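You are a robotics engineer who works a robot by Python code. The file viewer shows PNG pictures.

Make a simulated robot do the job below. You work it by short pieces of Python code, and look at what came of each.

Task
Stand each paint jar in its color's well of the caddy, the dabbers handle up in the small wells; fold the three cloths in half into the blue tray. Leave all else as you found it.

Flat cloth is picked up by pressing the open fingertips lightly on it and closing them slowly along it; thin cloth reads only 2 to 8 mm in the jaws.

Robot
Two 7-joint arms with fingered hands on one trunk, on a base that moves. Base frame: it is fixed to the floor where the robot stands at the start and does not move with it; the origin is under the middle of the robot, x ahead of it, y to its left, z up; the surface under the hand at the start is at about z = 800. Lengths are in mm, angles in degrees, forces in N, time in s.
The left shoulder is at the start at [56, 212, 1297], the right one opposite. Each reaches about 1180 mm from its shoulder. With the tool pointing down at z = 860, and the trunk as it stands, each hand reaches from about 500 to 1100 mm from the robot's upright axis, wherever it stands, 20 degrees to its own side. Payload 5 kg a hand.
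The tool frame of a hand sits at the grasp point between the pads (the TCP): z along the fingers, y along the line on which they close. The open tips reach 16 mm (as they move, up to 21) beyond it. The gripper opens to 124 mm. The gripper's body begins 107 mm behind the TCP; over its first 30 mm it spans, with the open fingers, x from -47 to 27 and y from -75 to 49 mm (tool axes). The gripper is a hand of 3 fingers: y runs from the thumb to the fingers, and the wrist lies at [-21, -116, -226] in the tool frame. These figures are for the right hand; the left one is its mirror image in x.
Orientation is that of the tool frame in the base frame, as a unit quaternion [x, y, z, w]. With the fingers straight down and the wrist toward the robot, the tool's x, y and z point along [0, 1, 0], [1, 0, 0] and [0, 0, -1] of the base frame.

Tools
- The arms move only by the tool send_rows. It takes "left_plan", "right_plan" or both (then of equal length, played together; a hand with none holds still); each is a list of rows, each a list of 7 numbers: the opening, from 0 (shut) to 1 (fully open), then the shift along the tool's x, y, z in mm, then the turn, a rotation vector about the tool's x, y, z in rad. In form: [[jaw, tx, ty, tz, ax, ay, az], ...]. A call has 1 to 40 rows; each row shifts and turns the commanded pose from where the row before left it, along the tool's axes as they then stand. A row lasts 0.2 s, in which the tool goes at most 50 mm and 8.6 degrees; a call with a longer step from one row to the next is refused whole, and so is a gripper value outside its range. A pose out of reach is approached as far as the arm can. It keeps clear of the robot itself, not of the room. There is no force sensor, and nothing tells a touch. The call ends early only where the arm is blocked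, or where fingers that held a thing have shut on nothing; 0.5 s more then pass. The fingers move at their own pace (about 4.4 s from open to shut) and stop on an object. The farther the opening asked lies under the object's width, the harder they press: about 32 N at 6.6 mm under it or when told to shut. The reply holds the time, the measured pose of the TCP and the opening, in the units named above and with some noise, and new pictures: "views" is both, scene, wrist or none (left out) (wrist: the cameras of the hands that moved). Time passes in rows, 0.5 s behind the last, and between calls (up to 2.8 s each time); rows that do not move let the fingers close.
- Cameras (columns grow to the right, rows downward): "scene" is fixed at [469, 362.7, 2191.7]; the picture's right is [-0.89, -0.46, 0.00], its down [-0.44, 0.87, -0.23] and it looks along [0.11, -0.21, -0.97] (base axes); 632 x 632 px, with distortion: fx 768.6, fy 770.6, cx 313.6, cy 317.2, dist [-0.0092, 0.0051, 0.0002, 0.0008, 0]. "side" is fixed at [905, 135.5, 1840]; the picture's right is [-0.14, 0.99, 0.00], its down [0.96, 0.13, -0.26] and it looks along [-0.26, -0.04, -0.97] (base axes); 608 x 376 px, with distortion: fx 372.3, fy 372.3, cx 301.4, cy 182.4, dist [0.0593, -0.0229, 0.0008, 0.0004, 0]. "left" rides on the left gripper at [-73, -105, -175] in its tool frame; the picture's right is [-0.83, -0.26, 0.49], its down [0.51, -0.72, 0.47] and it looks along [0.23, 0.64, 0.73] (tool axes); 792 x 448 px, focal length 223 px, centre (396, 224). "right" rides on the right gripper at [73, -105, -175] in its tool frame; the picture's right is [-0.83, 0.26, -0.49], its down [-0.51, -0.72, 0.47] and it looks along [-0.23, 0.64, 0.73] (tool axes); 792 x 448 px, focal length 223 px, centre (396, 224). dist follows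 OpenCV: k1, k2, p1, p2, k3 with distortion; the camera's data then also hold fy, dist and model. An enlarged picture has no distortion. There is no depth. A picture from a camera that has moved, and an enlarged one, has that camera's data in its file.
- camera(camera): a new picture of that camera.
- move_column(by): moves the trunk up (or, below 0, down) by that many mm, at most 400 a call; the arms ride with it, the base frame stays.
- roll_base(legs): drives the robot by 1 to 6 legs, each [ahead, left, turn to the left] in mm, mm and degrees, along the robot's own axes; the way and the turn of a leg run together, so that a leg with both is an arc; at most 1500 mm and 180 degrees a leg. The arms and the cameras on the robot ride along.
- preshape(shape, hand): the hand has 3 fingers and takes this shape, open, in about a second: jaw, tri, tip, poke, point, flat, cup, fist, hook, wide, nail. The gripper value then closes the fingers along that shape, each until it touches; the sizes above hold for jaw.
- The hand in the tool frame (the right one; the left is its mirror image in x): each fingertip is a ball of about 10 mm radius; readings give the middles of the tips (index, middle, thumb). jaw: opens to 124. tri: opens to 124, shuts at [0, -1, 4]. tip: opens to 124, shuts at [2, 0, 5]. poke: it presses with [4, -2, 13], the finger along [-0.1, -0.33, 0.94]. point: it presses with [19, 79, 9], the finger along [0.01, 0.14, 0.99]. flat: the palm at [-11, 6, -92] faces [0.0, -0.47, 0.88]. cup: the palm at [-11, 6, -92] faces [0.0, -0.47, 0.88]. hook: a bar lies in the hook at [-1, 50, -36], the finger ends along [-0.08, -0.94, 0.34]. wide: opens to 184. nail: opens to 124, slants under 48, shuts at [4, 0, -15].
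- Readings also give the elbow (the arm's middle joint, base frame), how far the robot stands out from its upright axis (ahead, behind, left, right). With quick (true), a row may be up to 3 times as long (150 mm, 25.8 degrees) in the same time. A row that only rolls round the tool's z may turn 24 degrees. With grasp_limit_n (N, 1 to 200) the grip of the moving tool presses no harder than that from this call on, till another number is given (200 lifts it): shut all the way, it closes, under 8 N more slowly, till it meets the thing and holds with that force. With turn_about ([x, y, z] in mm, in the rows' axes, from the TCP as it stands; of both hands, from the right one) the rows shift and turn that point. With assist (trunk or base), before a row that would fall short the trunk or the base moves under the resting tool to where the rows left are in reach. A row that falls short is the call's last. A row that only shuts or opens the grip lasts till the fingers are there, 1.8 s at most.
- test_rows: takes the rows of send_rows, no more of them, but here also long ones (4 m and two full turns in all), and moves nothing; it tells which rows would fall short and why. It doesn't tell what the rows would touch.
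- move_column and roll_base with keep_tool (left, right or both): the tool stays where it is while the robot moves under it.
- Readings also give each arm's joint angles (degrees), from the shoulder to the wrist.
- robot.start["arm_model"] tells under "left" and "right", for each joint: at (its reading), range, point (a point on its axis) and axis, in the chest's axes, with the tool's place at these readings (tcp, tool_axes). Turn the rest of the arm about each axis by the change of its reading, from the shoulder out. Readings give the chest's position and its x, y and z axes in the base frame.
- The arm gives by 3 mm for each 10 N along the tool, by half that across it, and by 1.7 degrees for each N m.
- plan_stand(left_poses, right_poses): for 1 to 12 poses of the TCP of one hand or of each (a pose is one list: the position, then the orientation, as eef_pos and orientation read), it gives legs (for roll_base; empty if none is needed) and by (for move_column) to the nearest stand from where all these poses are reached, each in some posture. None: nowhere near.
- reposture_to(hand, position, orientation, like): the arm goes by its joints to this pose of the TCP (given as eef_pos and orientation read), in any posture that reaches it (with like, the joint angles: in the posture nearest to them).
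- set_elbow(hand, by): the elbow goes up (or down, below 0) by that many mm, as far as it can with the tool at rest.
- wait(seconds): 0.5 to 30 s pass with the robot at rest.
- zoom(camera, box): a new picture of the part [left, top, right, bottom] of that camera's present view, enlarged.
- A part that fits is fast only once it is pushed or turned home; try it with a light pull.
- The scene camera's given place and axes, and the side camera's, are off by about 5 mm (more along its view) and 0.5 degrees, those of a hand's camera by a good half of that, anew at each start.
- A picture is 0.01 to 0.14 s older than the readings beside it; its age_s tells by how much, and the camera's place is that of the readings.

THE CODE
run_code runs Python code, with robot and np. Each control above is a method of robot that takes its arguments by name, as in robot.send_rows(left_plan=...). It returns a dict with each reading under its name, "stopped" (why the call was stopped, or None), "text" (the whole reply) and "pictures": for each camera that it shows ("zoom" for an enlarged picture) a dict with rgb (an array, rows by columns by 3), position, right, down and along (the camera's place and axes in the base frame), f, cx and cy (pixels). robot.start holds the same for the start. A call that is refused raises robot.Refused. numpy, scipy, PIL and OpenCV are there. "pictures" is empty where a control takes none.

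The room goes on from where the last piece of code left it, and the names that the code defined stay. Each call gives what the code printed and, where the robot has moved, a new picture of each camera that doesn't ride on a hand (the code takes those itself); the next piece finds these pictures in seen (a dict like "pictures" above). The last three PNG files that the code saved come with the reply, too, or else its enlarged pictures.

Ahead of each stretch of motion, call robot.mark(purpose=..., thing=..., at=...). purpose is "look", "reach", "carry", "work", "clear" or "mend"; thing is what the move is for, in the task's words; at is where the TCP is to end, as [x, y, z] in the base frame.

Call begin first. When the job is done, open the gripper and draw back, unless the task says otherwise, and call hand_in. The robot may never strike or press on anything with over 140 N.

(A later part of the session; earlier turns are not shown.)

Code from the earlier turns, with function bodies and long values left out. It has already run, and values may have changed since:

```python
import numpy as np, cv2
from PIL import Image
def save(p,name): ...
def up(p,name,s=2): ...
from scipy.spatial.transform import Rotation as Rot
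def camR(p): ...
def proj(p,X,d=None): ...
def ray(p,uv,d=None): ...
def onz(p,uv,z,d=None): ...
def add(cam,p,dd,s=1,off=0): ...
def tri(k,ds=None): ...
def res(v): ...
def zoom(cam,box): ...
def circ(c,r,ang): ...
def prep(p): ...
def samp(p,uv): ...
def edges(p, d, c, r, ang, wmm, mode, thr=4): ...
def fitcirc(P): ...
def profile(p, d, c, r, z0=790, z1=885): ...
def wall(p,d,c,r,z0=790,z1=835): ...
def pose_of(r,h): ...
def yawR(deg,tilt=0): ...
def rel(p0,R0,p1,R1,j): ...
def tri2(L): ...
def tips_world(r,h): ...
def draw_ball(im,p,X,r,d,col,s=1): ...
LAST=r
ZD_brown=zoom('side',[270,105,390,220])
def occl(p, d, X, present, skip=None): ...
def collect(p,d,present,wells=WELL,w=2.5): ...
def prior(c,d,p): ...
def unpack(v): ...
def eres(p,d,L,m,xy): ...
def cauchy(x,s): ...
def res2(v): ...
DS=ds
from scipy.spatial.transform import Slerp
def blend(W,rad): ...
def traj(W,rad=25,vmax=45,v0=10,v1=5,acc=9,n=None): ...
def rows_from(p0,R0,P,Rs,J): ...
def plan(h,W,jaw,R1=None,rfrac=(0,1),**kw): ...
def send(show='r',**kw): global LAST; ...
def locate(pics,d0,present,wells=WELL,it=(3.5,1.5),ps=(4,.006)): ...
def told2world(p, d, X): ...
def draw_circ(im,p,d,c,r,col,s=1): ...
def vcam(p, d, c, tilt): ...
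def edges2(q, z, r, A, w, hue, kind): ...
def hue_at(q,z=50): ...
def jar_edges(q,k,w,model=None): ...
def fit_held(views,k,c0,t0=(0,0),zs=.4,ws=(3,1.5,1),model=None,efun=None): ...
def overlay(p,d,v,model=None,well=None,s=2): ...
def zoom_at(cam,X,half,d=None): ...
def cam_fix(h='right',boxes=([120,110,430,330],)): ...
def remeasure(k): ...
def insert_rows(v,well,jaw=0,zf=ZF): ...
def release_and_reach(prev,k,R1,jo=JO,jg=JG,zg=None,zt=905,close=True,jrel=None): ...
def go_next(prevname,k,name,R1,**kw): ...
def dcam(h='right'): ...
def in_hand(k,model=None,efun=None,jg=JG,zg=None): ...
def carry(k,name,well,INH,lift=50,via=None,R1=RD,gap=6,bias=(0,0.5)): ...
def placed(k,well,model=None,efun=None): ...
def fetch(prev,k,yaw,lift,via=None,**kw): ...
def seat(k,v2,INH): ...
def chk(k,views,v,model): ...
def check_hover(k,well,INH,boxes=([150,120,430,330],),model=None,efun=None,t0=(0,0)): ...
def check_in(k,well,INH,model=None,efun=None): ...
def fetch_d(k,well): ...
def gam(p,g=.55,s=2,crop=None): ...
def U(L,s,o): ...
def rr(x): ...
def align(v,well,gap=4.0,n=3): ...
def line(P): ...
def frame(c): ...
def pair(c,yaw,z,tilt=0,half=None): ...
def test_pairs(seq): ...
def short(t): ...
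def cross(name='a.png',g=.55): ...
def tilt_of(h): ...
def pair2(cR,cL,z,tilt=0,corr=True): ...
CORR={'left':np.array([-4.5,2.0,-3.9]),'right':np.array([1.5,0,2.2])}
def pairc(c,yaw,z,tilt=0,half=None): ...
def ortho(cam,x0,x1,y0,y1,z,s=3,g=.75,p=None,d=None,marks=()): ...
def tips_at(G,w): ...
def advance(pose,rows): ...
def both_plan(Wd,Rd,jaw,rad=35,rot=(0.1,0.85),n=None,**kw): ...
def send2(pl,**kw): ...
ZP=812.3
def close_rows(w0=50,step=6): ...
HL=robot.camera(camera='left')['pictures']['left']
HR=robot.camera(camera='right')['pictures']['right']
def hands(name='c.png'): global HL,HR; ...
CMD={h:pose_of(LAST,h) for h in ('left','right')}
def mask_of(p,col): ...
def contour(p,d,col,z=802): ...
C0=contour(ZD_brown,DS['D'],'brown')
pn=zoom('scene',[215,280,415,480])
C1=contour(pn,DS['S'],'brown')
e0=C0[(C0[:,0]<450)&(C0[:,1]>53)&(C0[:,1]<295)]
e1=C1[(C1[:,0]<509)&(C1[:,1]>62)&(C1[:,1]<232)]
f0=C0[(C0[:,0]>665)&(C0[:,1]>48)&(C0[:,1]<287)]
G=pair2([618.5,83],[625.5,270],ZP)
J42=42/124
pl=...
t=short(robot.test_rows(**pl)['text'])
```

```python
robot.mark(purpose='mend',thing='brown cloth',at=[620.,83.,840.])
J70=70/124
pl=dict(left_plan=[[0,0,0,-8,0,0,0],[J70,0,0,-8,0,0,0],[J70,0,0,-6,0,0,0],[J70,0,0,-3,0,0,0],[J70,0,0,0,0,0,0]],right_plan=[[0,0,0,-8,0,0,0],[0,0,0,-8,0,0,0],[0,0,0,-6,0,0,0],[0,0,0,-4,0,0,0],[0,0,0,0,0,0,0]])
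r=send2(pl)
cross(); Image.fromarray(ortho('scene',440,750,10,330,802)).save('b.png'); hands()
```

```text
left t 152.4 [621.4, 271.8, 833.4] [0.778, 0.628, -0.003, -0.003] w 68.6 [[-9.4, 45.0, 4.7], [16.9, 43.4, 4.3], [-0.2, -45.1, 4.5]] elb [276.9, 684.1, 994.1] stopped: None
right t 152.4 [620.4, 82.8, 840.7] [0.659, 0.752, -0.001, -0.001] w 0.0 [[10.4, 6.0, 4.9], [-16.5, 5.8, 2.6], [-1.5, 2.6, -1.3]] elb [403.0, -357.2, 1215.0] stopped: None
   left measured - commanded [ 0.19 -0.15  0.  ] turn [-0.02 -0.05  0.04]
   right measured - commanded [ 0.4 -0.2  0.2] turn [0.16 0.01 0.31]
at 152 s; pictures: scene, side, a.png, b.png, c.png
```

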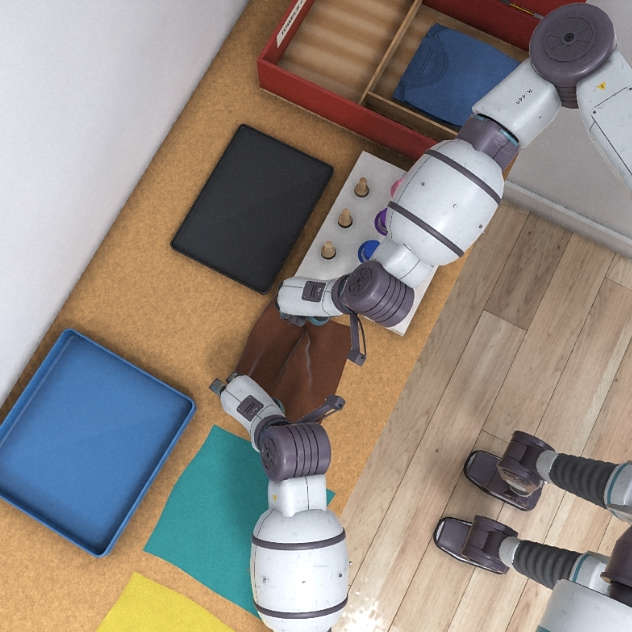

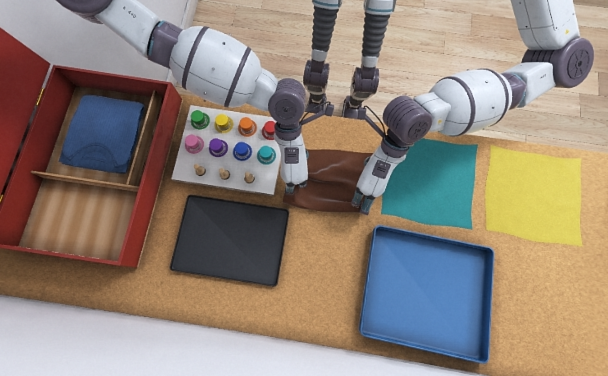

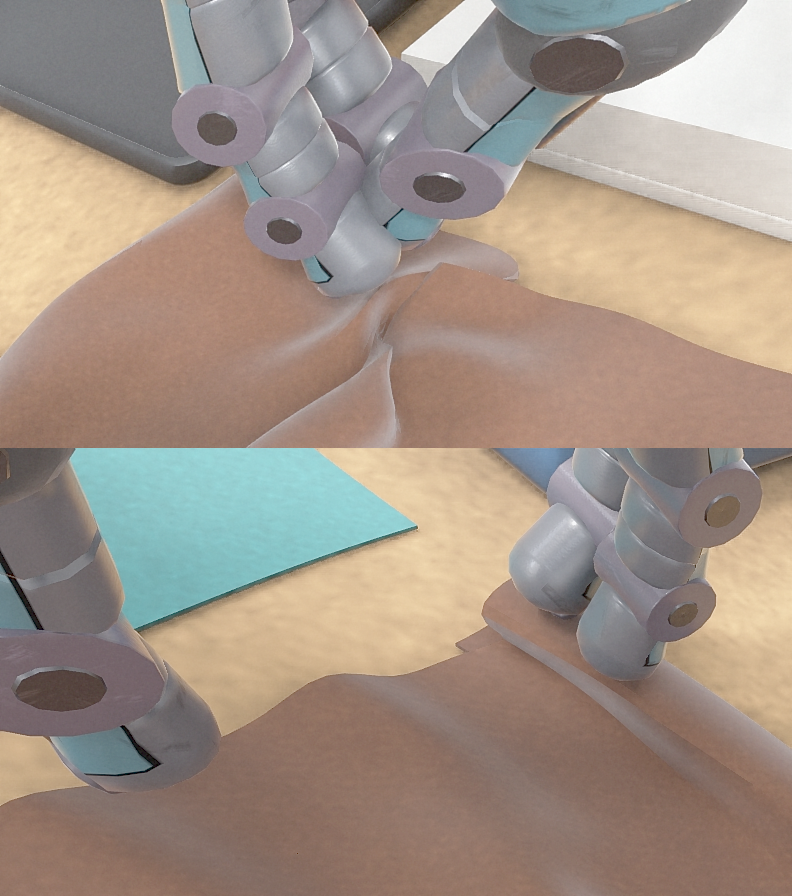

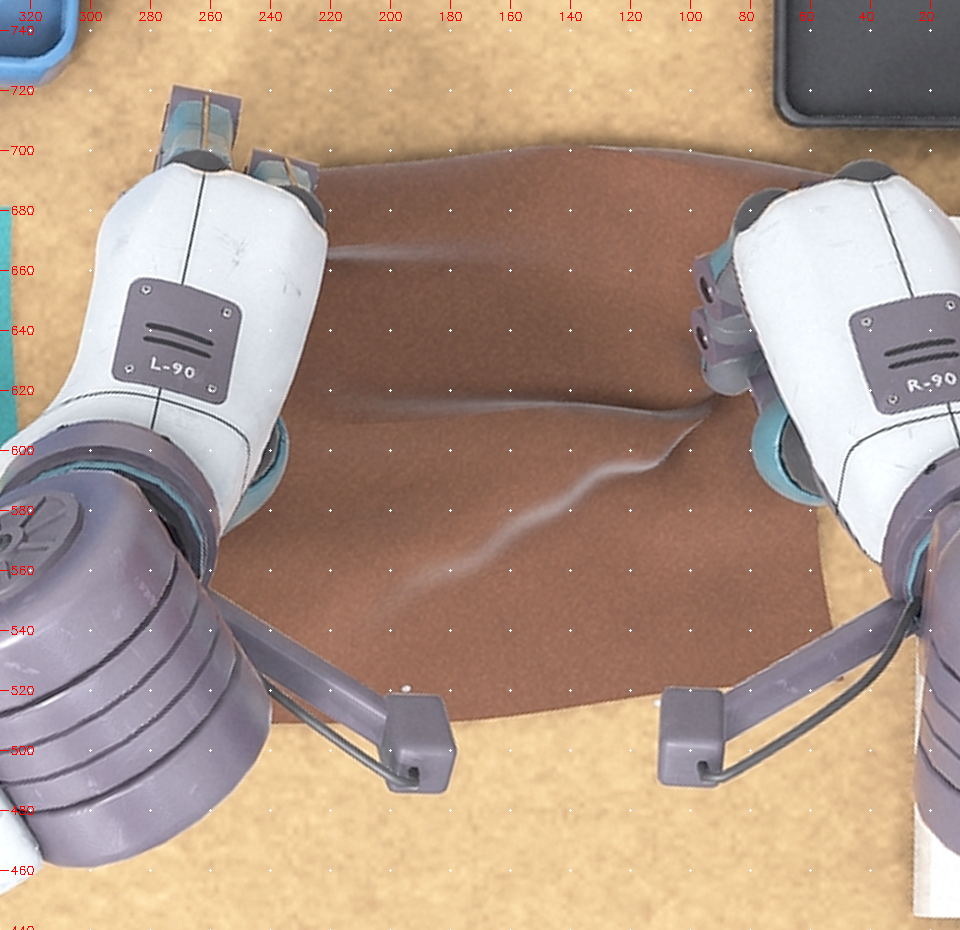

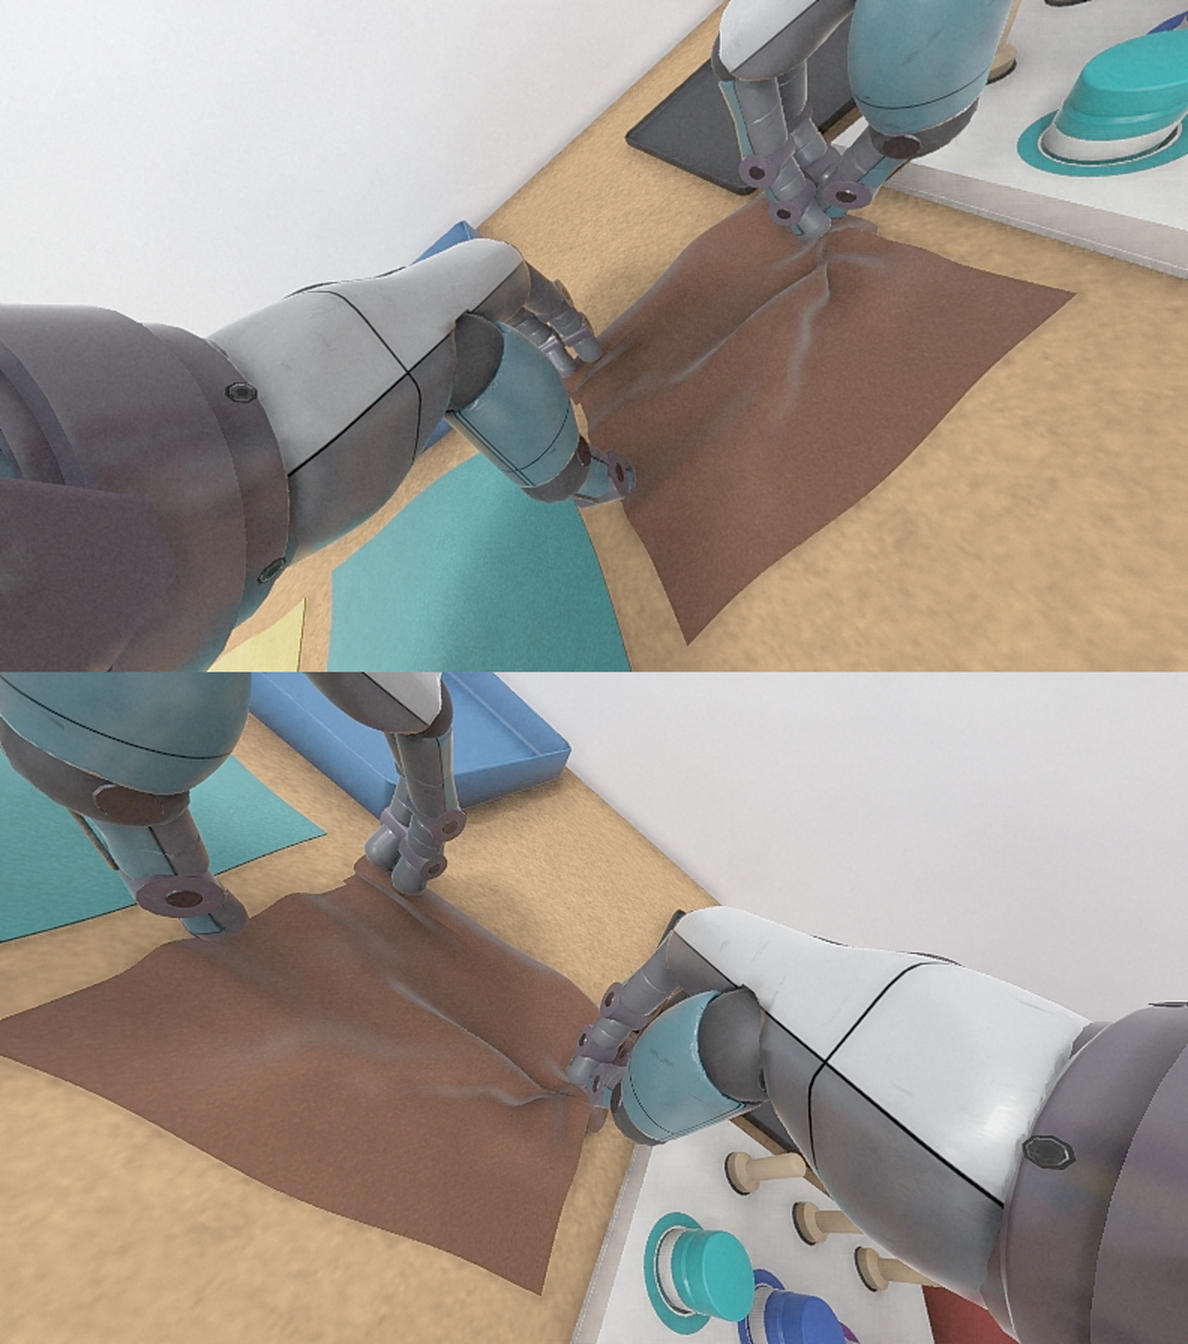

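```python
dl,dr=dcam('left')+[4,-1,2,0,0,0],dcam('right')+[0,-.8,0,0,0,0]
def ony(p,uv,y,d):
    C,D=ray(p,uv,d); t=(y-C[1])/D[:,1]; return C+D*t[:,None]
u=lambda L,o=0:(np.array(L,float)-[0,o])/1.5
print('NR from left cam',onz(HL,u([(1078,293)]),802,dl),'from right',onz(HR,u([(543,1296)],672),802,dr))
print('NL from left cam',onz(HL,u([(689,647)]),802,dl))
print('tab',onz(HR,u([(343,881)],672),803,dr),onz(HL,u([(577,403)]),803,dl),tri2([(HR,dr,u([(343,881)],672)[0]),(HL,dl,u([(577,403)])[0])]))
print('left edge',ony(HR,u([(0,1018),(115,985),(160,945),(250,918),(298,894),(330,894),(345,885),(356,868),(366,857)],672),293,dr))
print('right edge',ony(HL,u([(1078,293),(960,268),(915,246),(880,234),(875,226),(845,215),(757,200)]),53,dl))
a=zoom('left',[430,100,660,230]); Image.fromarray(gam(a,.55,2)).save('a.png'); b=zoom('right',[130,100,330,213]); Image.fromarray(gam(b,.55,2)).save('b.png'); up(zoom('side',[270,135,385,225]),'c.png')
```

```text
NR from left cam [[524.98  47.68 802.  ]] from right [[522.78  48.89 802.  ]]
NL from left cam [[504.32 297.02 802.  ]]
tab [[653.77 289.61 803.  ]] [[659.07 287.47 803.  ]] (array([650.2 , 284.13, 811.91]), np.float64(2.0570355098821307))
left edge [[512.44 293.   807.65]
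 [540.54 293.   798.38]
 [561.11 293.   809.94]
 [598.39 293.   802.22]
 [626.25 293.   804.2 ]
 [646.52 293.   792.25]
 [658.19 293.   793.98]
 [667.55 293.   804.57]
 [675.9  293.   810.31]]
right edge [[524.39  53.   808.68]
 [566.63  53.   795.49]
 [591.03  53.   798.89]
 [612.    53.   797.52]
 [615.98  53.   802.74]
 [636.8   53.   802.4 ]
 [720.72  53.   780.4 ]]
at 152 s; pictures: a.png, b.png, c.png
```

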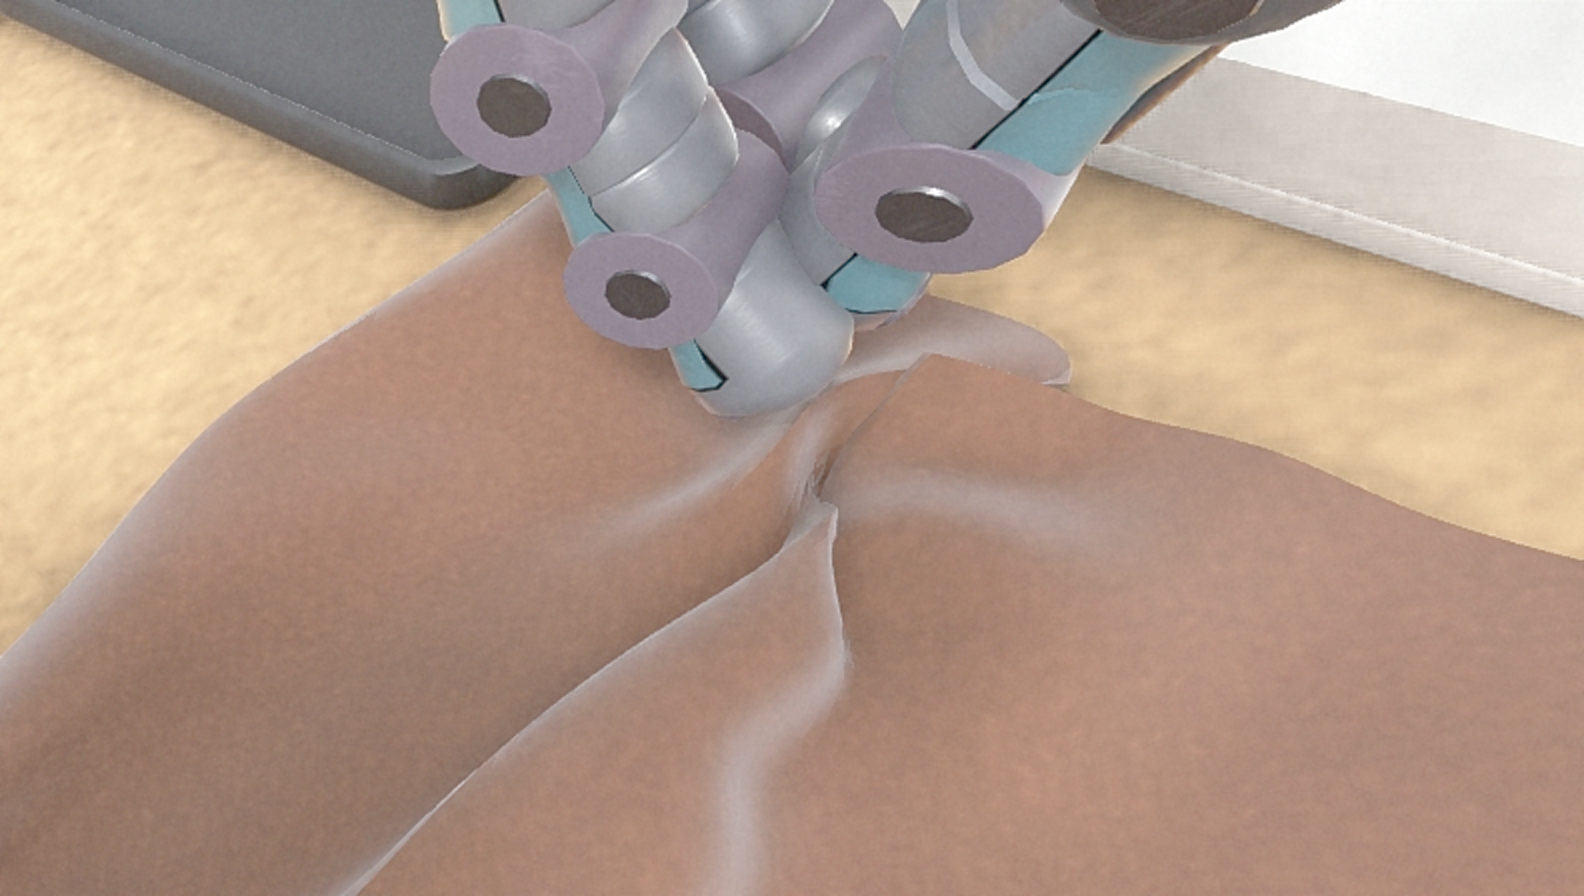

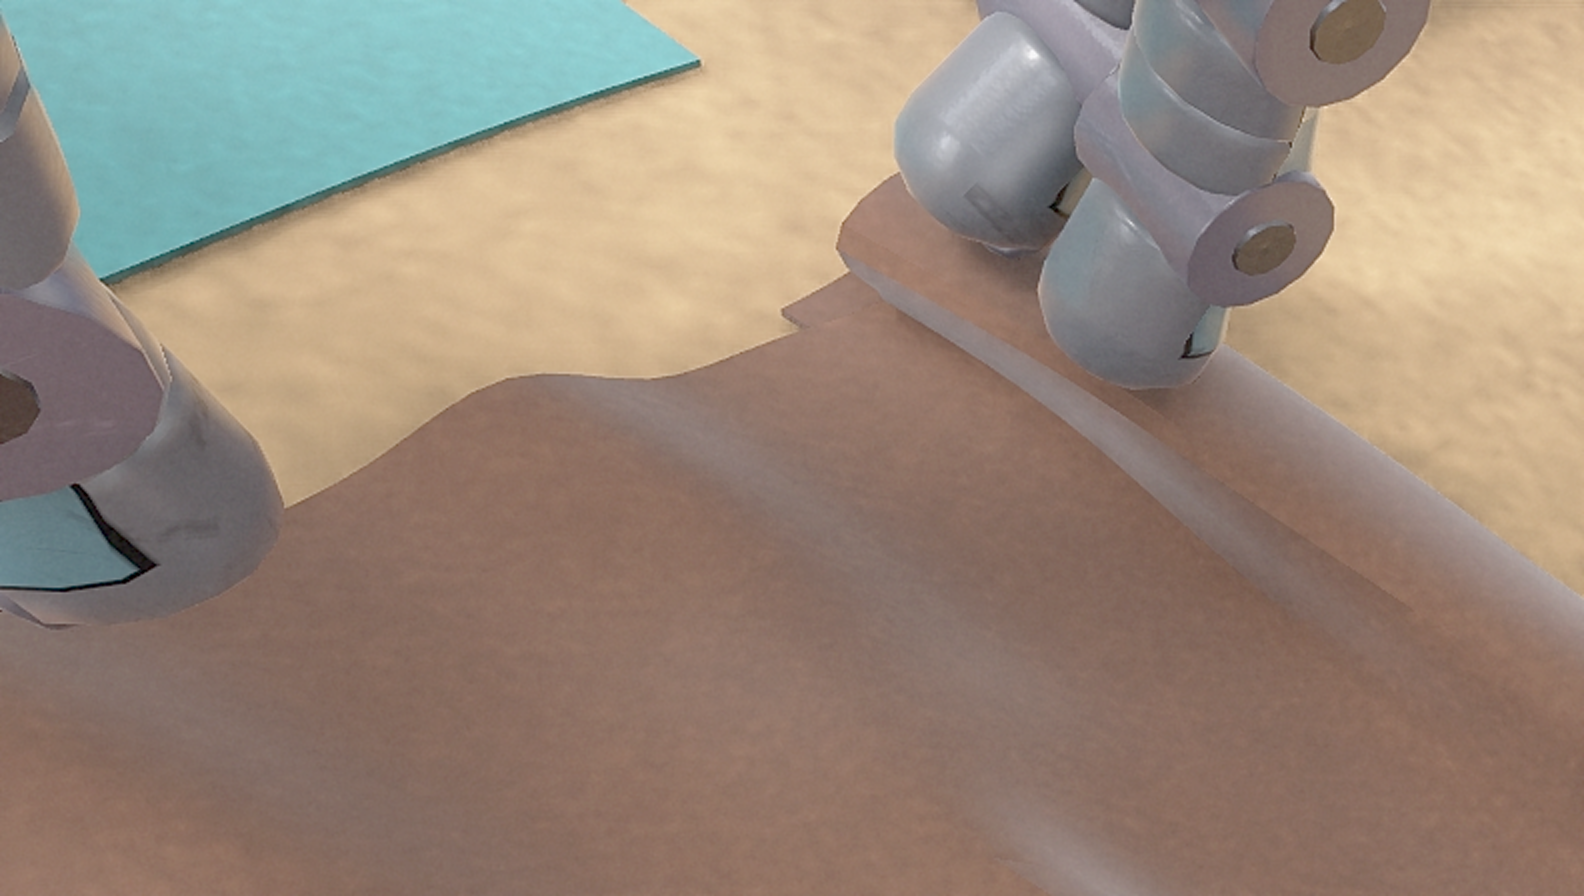

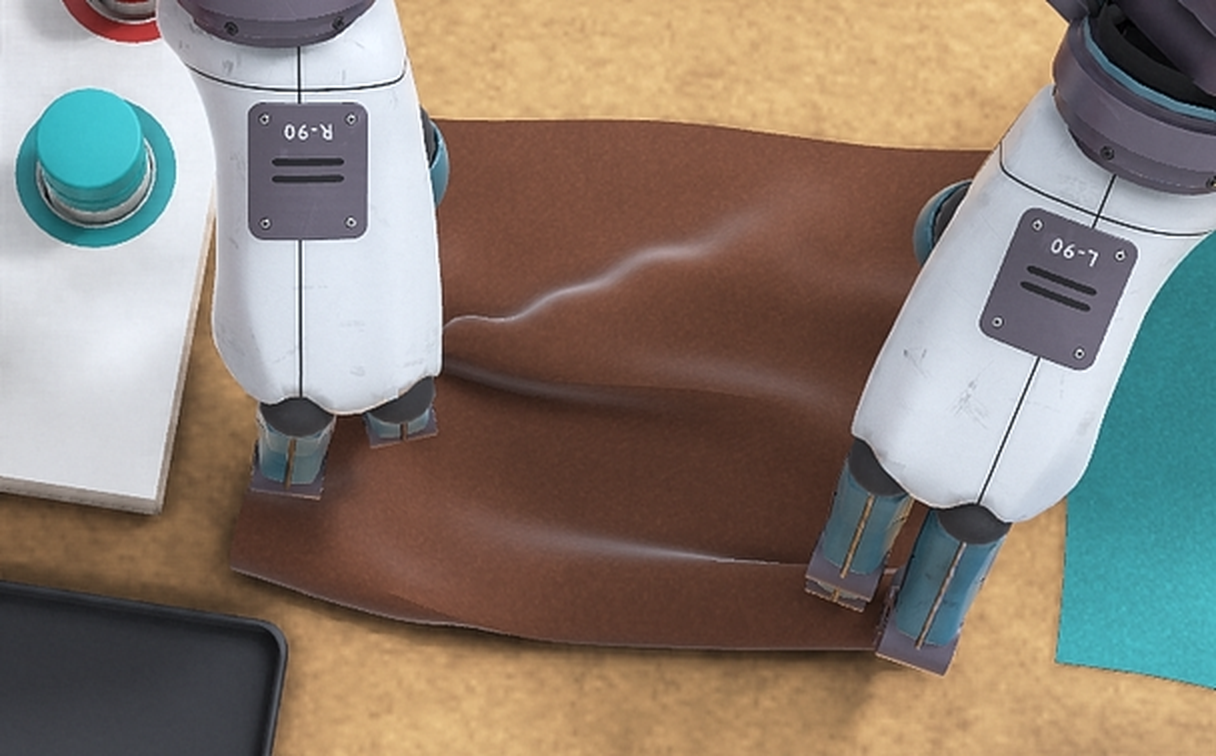

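```python
YO=6; TB={'left':0.9,'right':0.9}
G=pair2([623.5,85],[622.5,259],812.3); WL,WR=50,38
gl,gr=G['left'][0]+[0,0,.4],G['right'][0]
cl,cr=CMD['left'][0],CMD['right'][0]
PL=[cl+[-6,-4,2],np.r_[gl[0]-15,gl[1]+3,cl[2]],np.r_[gl[0]-16,gl[1],gl[2]+17],np.r_[gl[0]-14,gl[1],gl[2]+10],np.r_[gl[0]-6,gl[1],gl[2]+8],np.r_[gl[0],gl[1],gl[2]+7],gl+[0,0,3],gl,gl]
PR=[cr+(np.r_[gr[:2],cr[2]]-cr)*u for u in (.25,.5,.75,1)]+[np.r_[gr[:2],cr[2]-3],gr+[0,0,14],gr+[0,0,6],gr+[0,0,1],gr]
pl={}
for h,P,w in (('left',PL,WL),('right',PR,WR)):
    sl=Slerp([0,1],Rot.concatenate([CMD[h][1],G[h][1]])); pl[h+'_plan']=rows_from(*CMD[h],P,[sl(min(1,(i+1)/3)) for i in range(len(P))],[w/124]*len(P))
t=short(robot.test_rows(**pl)['text']); print(t)
robot.mark(purpose='mend',thing='brown cloth',at=[float(x) for x in gr])
if t.startswith('every'):
    r=send2(pl); cross(); Image.fromarray(ortho('scene',440,750,10,330,802)).save('b.png')
```

```text
every row is in reach
left t 154.6 [617.9, 260.2, 812.8] [0.742, 0.671, 0.002, 0.003] w 50.1 [[-7.5, 34.8, 4.7], [16.1, 35.3, 5.2], [-0.7, -35.2, 4.1]] elb [273.1, 665.1, 973.1] stopped: None
right t 154.6 [624.8, 85.2, 819.0] [0.667, 0.745, 0.003, 0.005] w 39.1 [[8.8, 27.8, 5.3], [-16.5, 29.2, 3.9], [-1.2, -30.2, 3.3]] elb [405.9, -348.9, 1199.1] stopped: None
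   left measured - commanded [-0.1 -0.8  4. ] turn [ 0.49 -0.06  0.08]
   right measured - commanded [-0.2  0.2  4.5] turn [ 0.26 -0.2   0.  ]
at 155 s; pictures: scene, side, a.png, b.png
```

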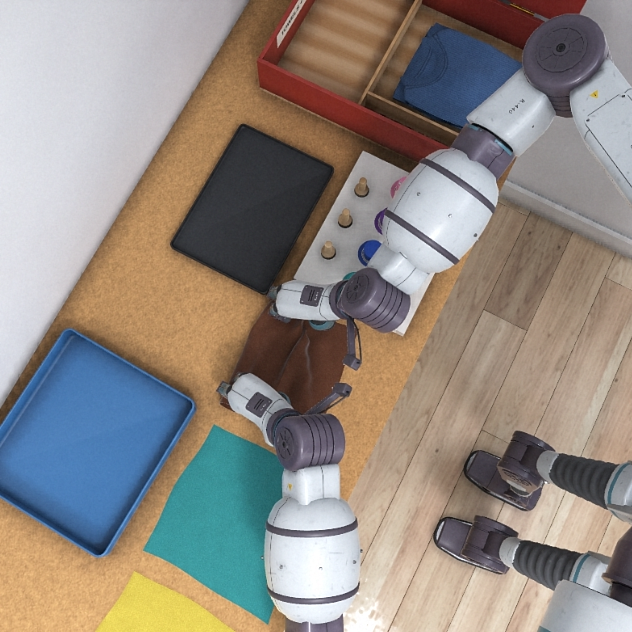

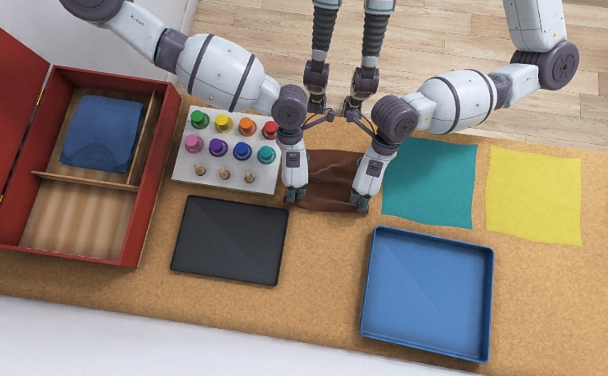

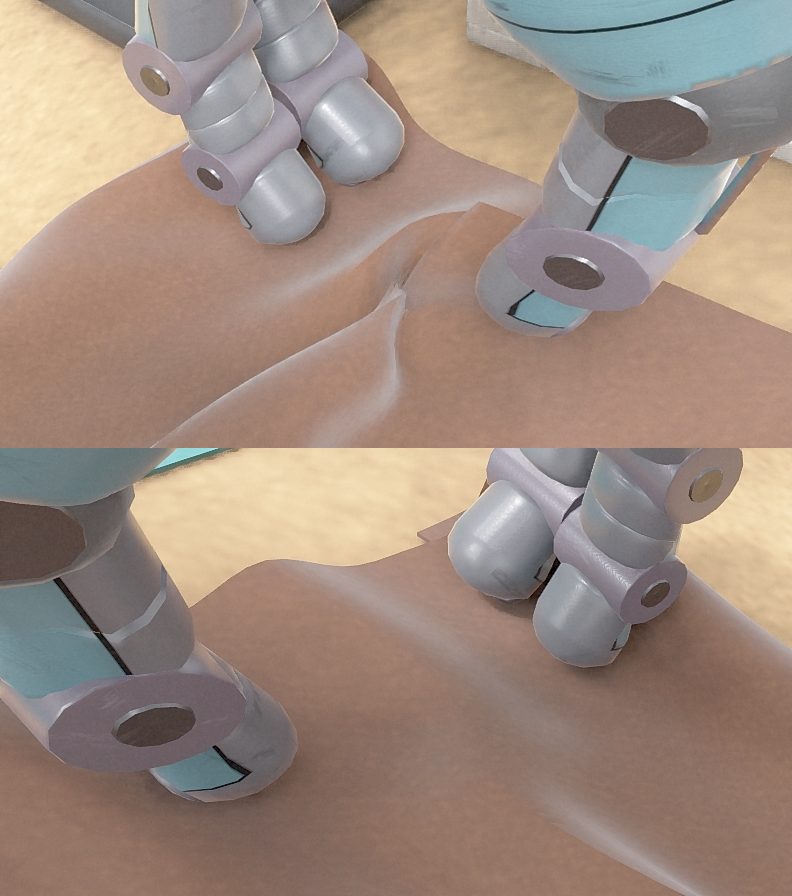

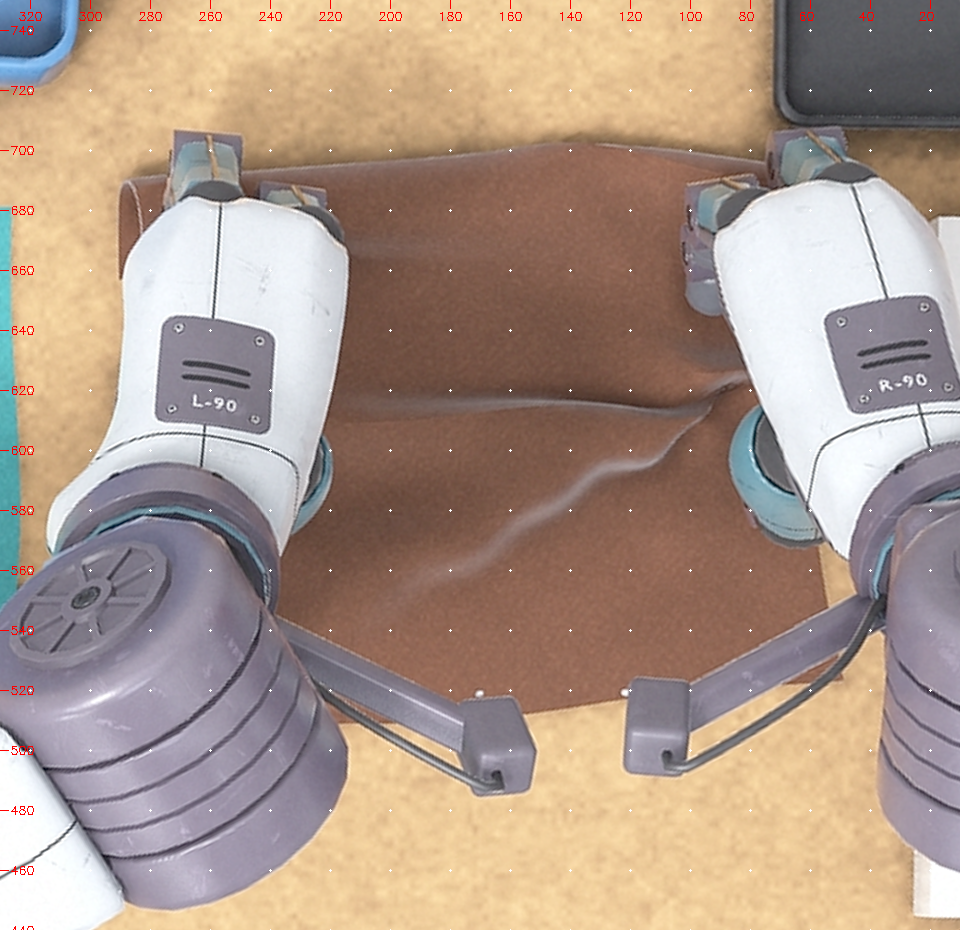

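```python
def sweep(w0,w1,n,adv=.5):
    ws=np.linspace(w0,w1,n+1); return [[float(max(ws[i+1],0))/124,0,float(adv*(ws[i]-ws[i+1])),0,0,0,0] for i in range(n)]
robot.mark(purpose='work',thing='brown cloth',at=[640.,86.,818.])
r=send2(dict(left_plan=sweep(50,30,4),right_plan=sweep(38,24,4)))
cross(); Image.fromarray(ortho('scene',440,750,10,330,802)).save('b.png')
```

```text
left t 155.9 [628.0, 259.7, 809.8] [0.741, 0.671, 0.005, 0.006] w 18.5 [[-8.0, 12.6, 3.0], [15.6, 16.0, 2.6], [-1.9, -4.5, -1.8]] elb [275.1, 662.0, 972.0] stopped: None
right t 155.9 [631.8, 86.2, 817.1] [0.667, 0.745, 0.004, 0.006] w 15.6 [[9.1, 12.8, 2.2], [-14.6, 14.2, 3.6], [2.6, -5.7, -0.8]] elb [408.1, -347.0, 1198.0] stopped: None
   left measured - commanded [ 0.05 -0.31  0.84] turn [ 0.01 -0.04  0.01]
   right measured - commanded [-0.16  0.43  2.49] turn [ 0.1  -0.21  0.  ]
at 156 s; pictures: scene, side, a.png, b.png
```

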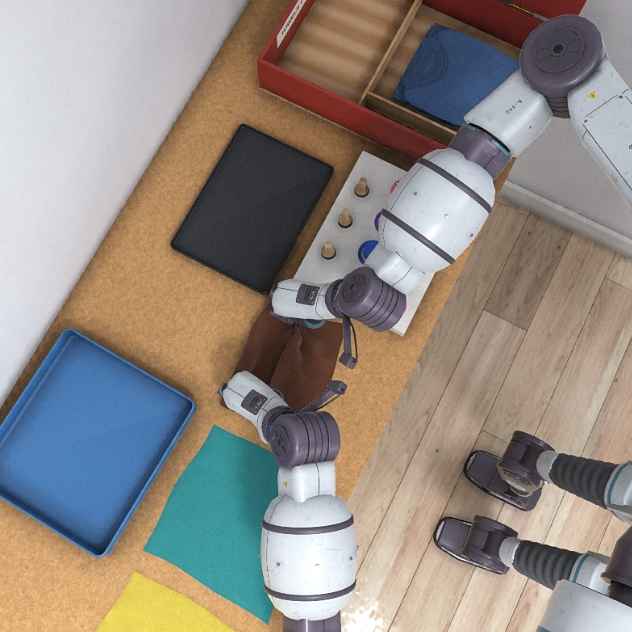

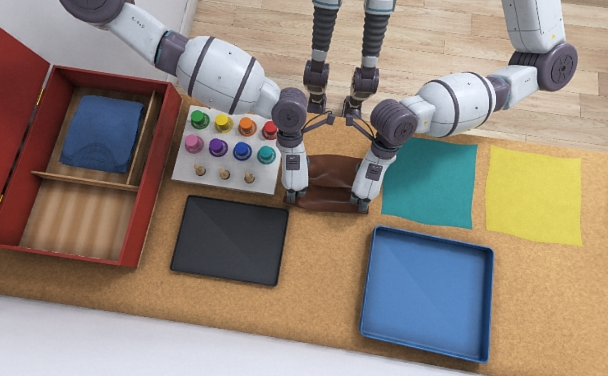

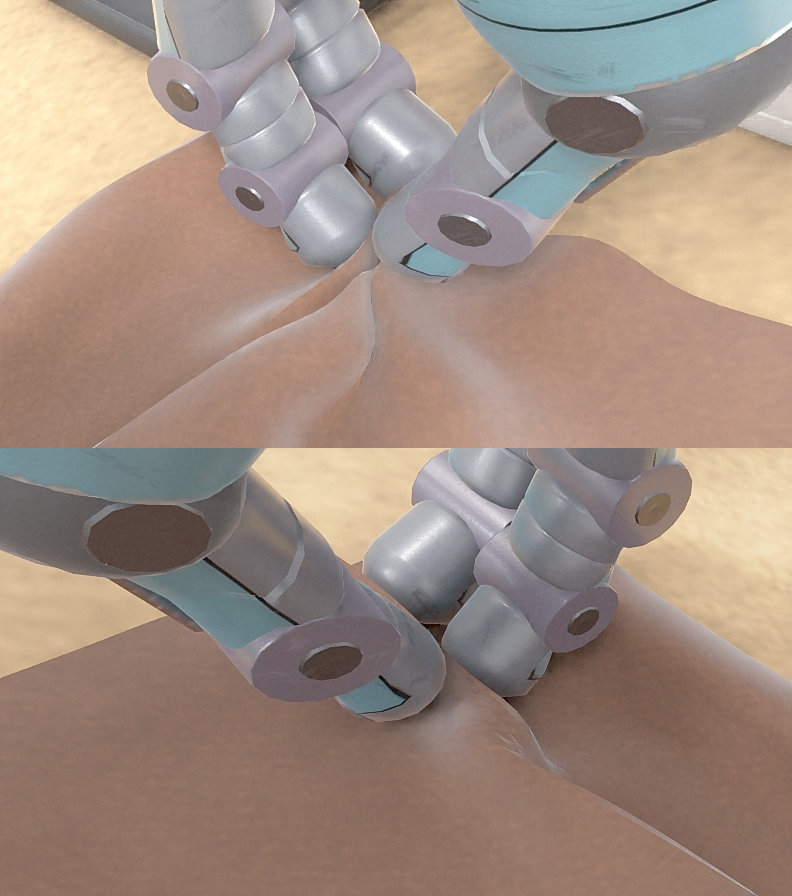

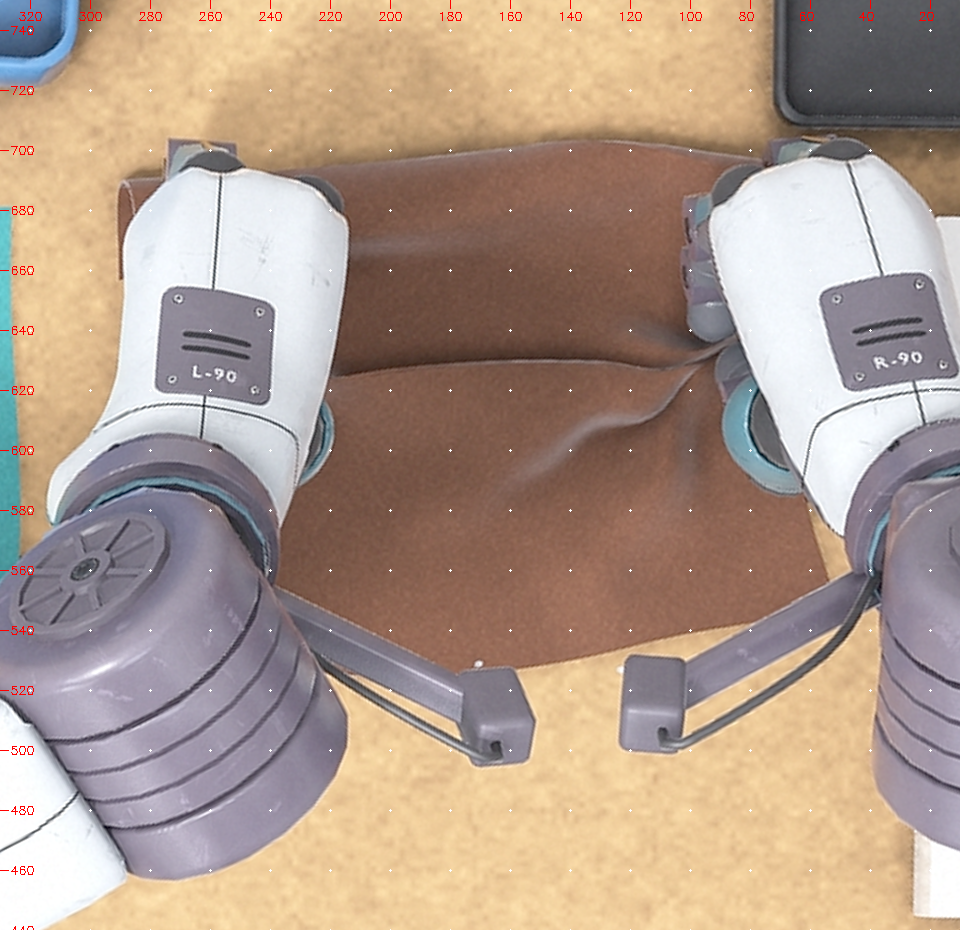

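```python
ims=[]
for cam,oth in (('left','right'),('right','left')):
    p=zoom_at(cam,pose_of(LAST,oth)[0]+[5,0,-8],37.4,dcam(cam)); ims.append(gam(p,.55,1))
ims2=[]
for cam in ('right','left'):
    p=zoom_at(cam,pose_of(LAST,cam)[0]+[5,0,-8],37.4,dcam(cam)); ims2.append(gam(p,.55,1))
Image.fromarray(np.hstack([np.vstack(ims),np.vstack(ims2)])).save('a.png'); hands(); up(zoom('side',[270,135,385,225]),'b.png')
```

```text
at 156 s; pictures: a.png, c.png, b.png
```

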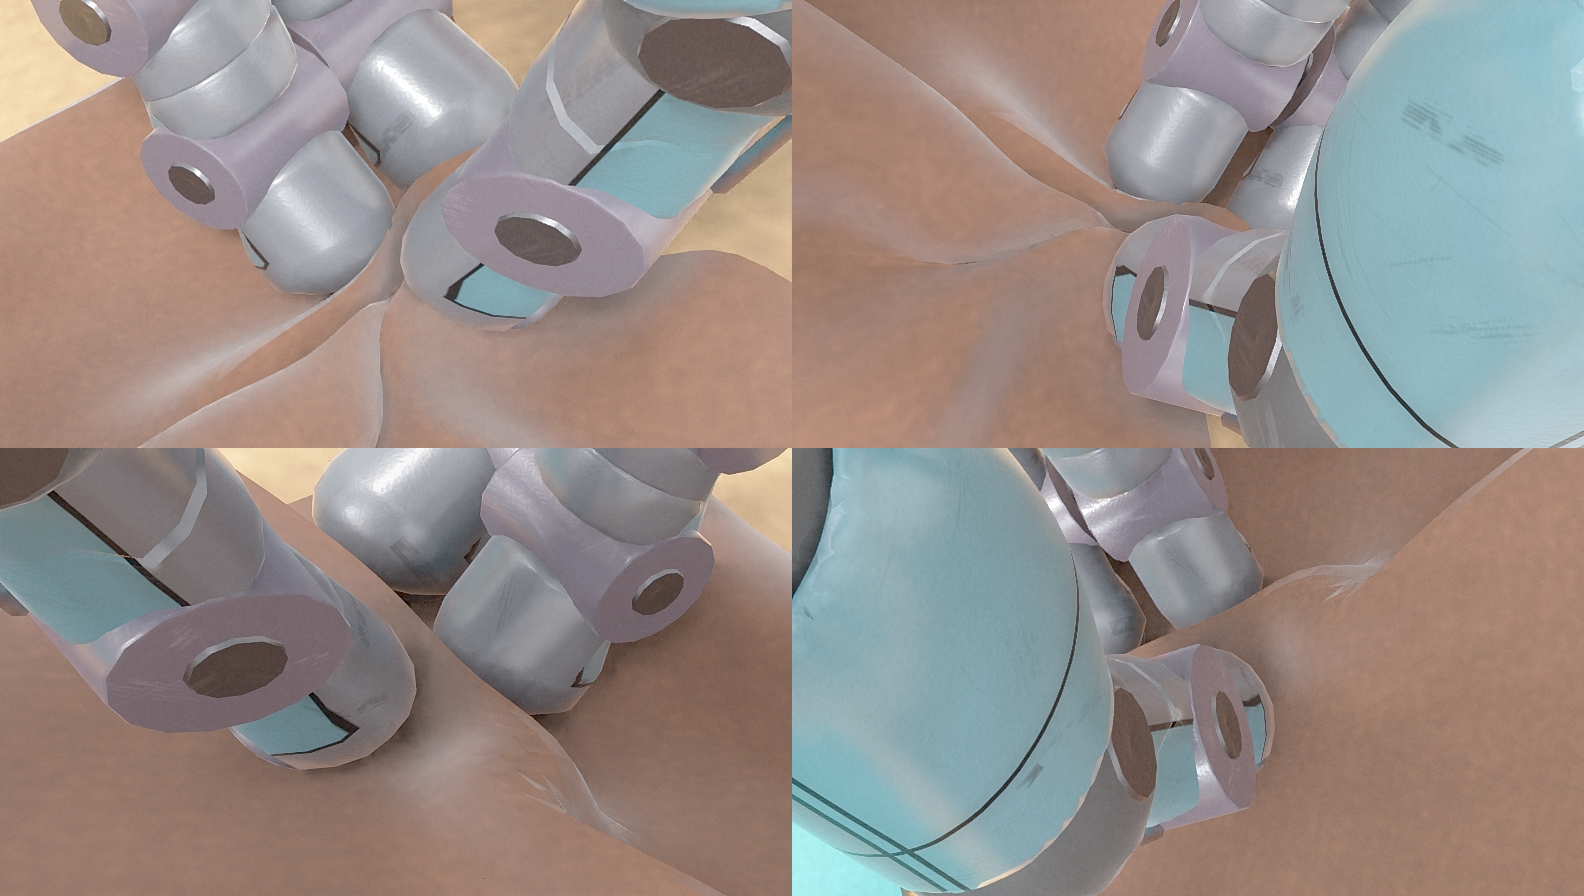

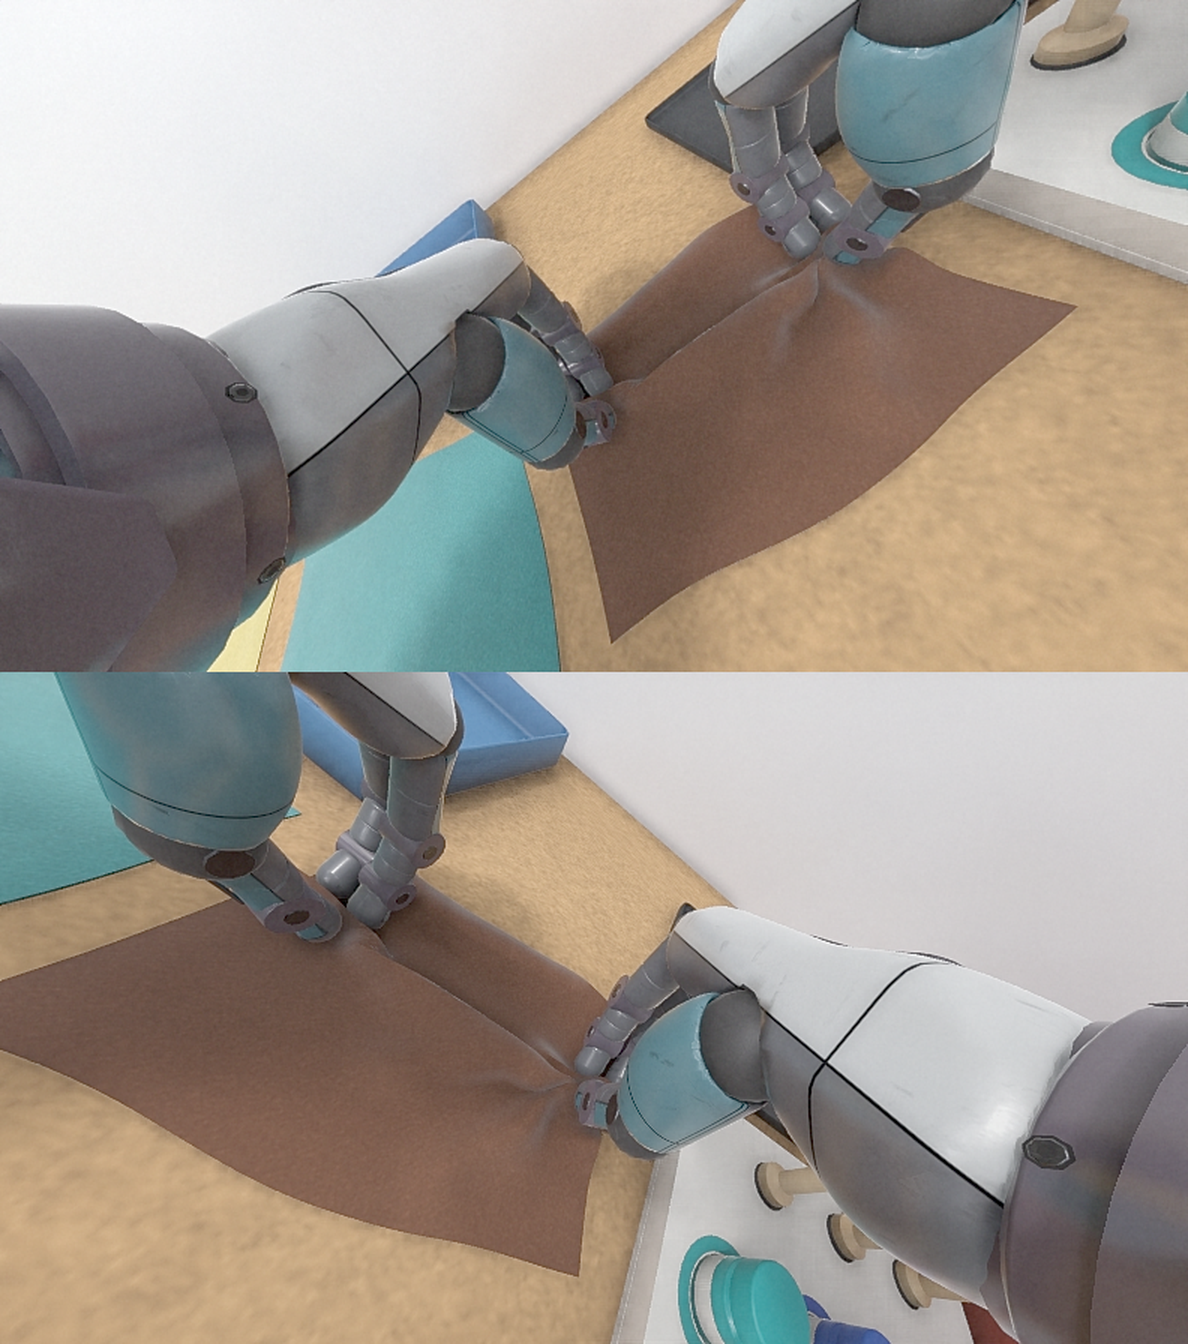

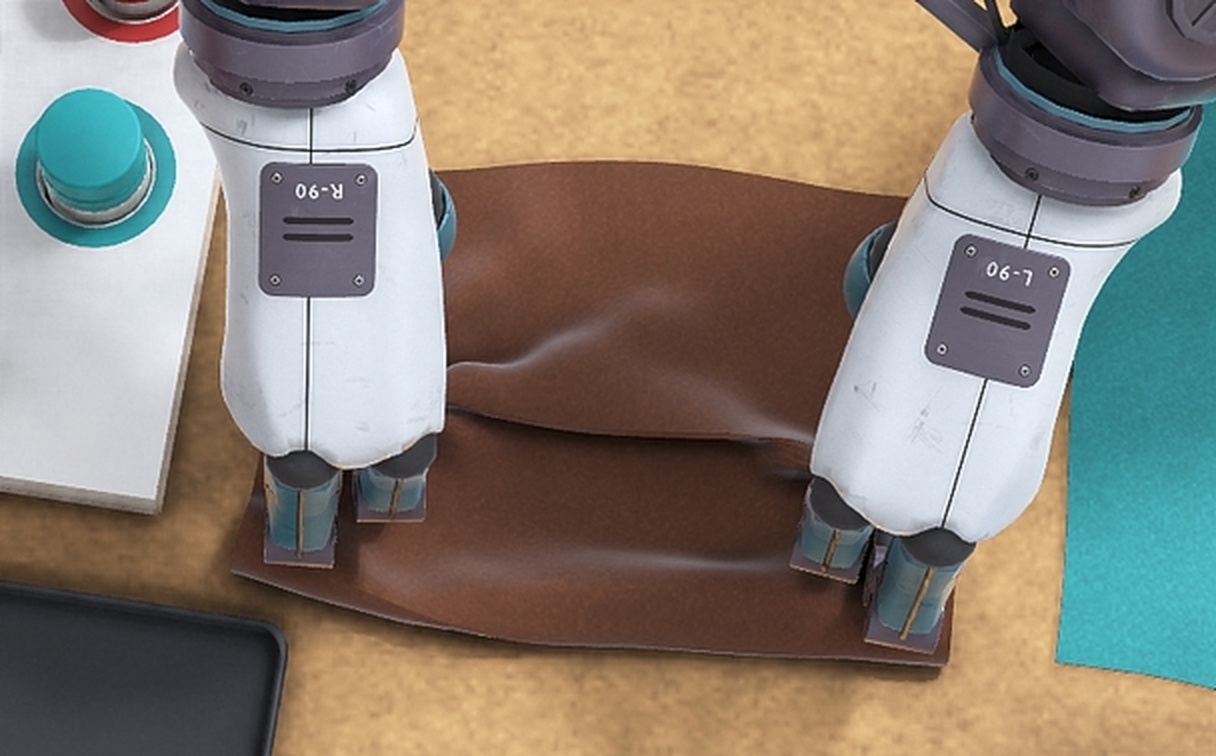

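```python
for cam,pts in (('right',[(1150-792,200),(1200-792,205),(1240-792,222)]),('left',[(1140-792,650-448),(1200-792,622-448),(1260-792,592-448)])):
    p=zoom_at(cam,pose_of(LAST,cam)[0]+[5,0,-8],37.4,dcam(cam)); d=dcam(cam); p0,R0=pose_of(LAST,cam); C,D=ray(p,pts,d)
    Ct=R0.inv().apply(C-p0); Dt=R0.inv().apply(D); print(cam,LAST[cam+'_fingertips'])
    for y in (3,6,9): print(y,(Ct+Dt*((y-Ct[1])/Dt[:,1])[:,None]).round(1).tolist())
dl,dr=dcam('left')+[4,-1,2,0,0,0],dcam('right')+[0,-.8,0,0,0,0]
print('NR',onz(HL,u([(1078,306)]),802,dl),onz(HR,u([(579,1277)],672),802,dr),'NL',onz(HL,u([(611,645)]),802,dl))
```

```text
right [[9.1, 12.8, 2.2], [-14.6, 14.2, 3.6], [2.6, -5.7, -0.8]]
3 [[8.3, 3.0, 4.1], [2.6, 3.0, -1.7], [-3.9, 3.0, -3.1]]
6 [[6.4, 6.0, 9.2], [0.5, 6.0, 3.3], [-6.2, 6.0, 1.9]]
9 [[4.4, 9.0, 14.4], [-1.6, 9.0, 8.2], [-8.5, 9.0, 6.8]]
left [[-8.0, 12.6, 3.0], [15.6, 16.0, 2.6], [-1.9, -4.5, -1.8]]
3 [[0.8, 3.0, -8.3], [-10.0, 3.0, -6.9], [-20.9, 3.0, -6.0]]
6 [[2.9, 6.0, -3.6], [-8.2, 6.0, -2.2], [-19.5, 6.0, -1.3]]
9 [[5.0, 9.0, 1.1], [-6.4, 9.0, 2.6], [-18.0, 9.0, 3.5]]
NR [[549.01  49.68 802.  ]] [[546.55  51.67 802.  ]] NL [[522.39 297.63 802.  ]]
at 156 s; pictures: 529_zoom.png, 531_zoom.png
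```

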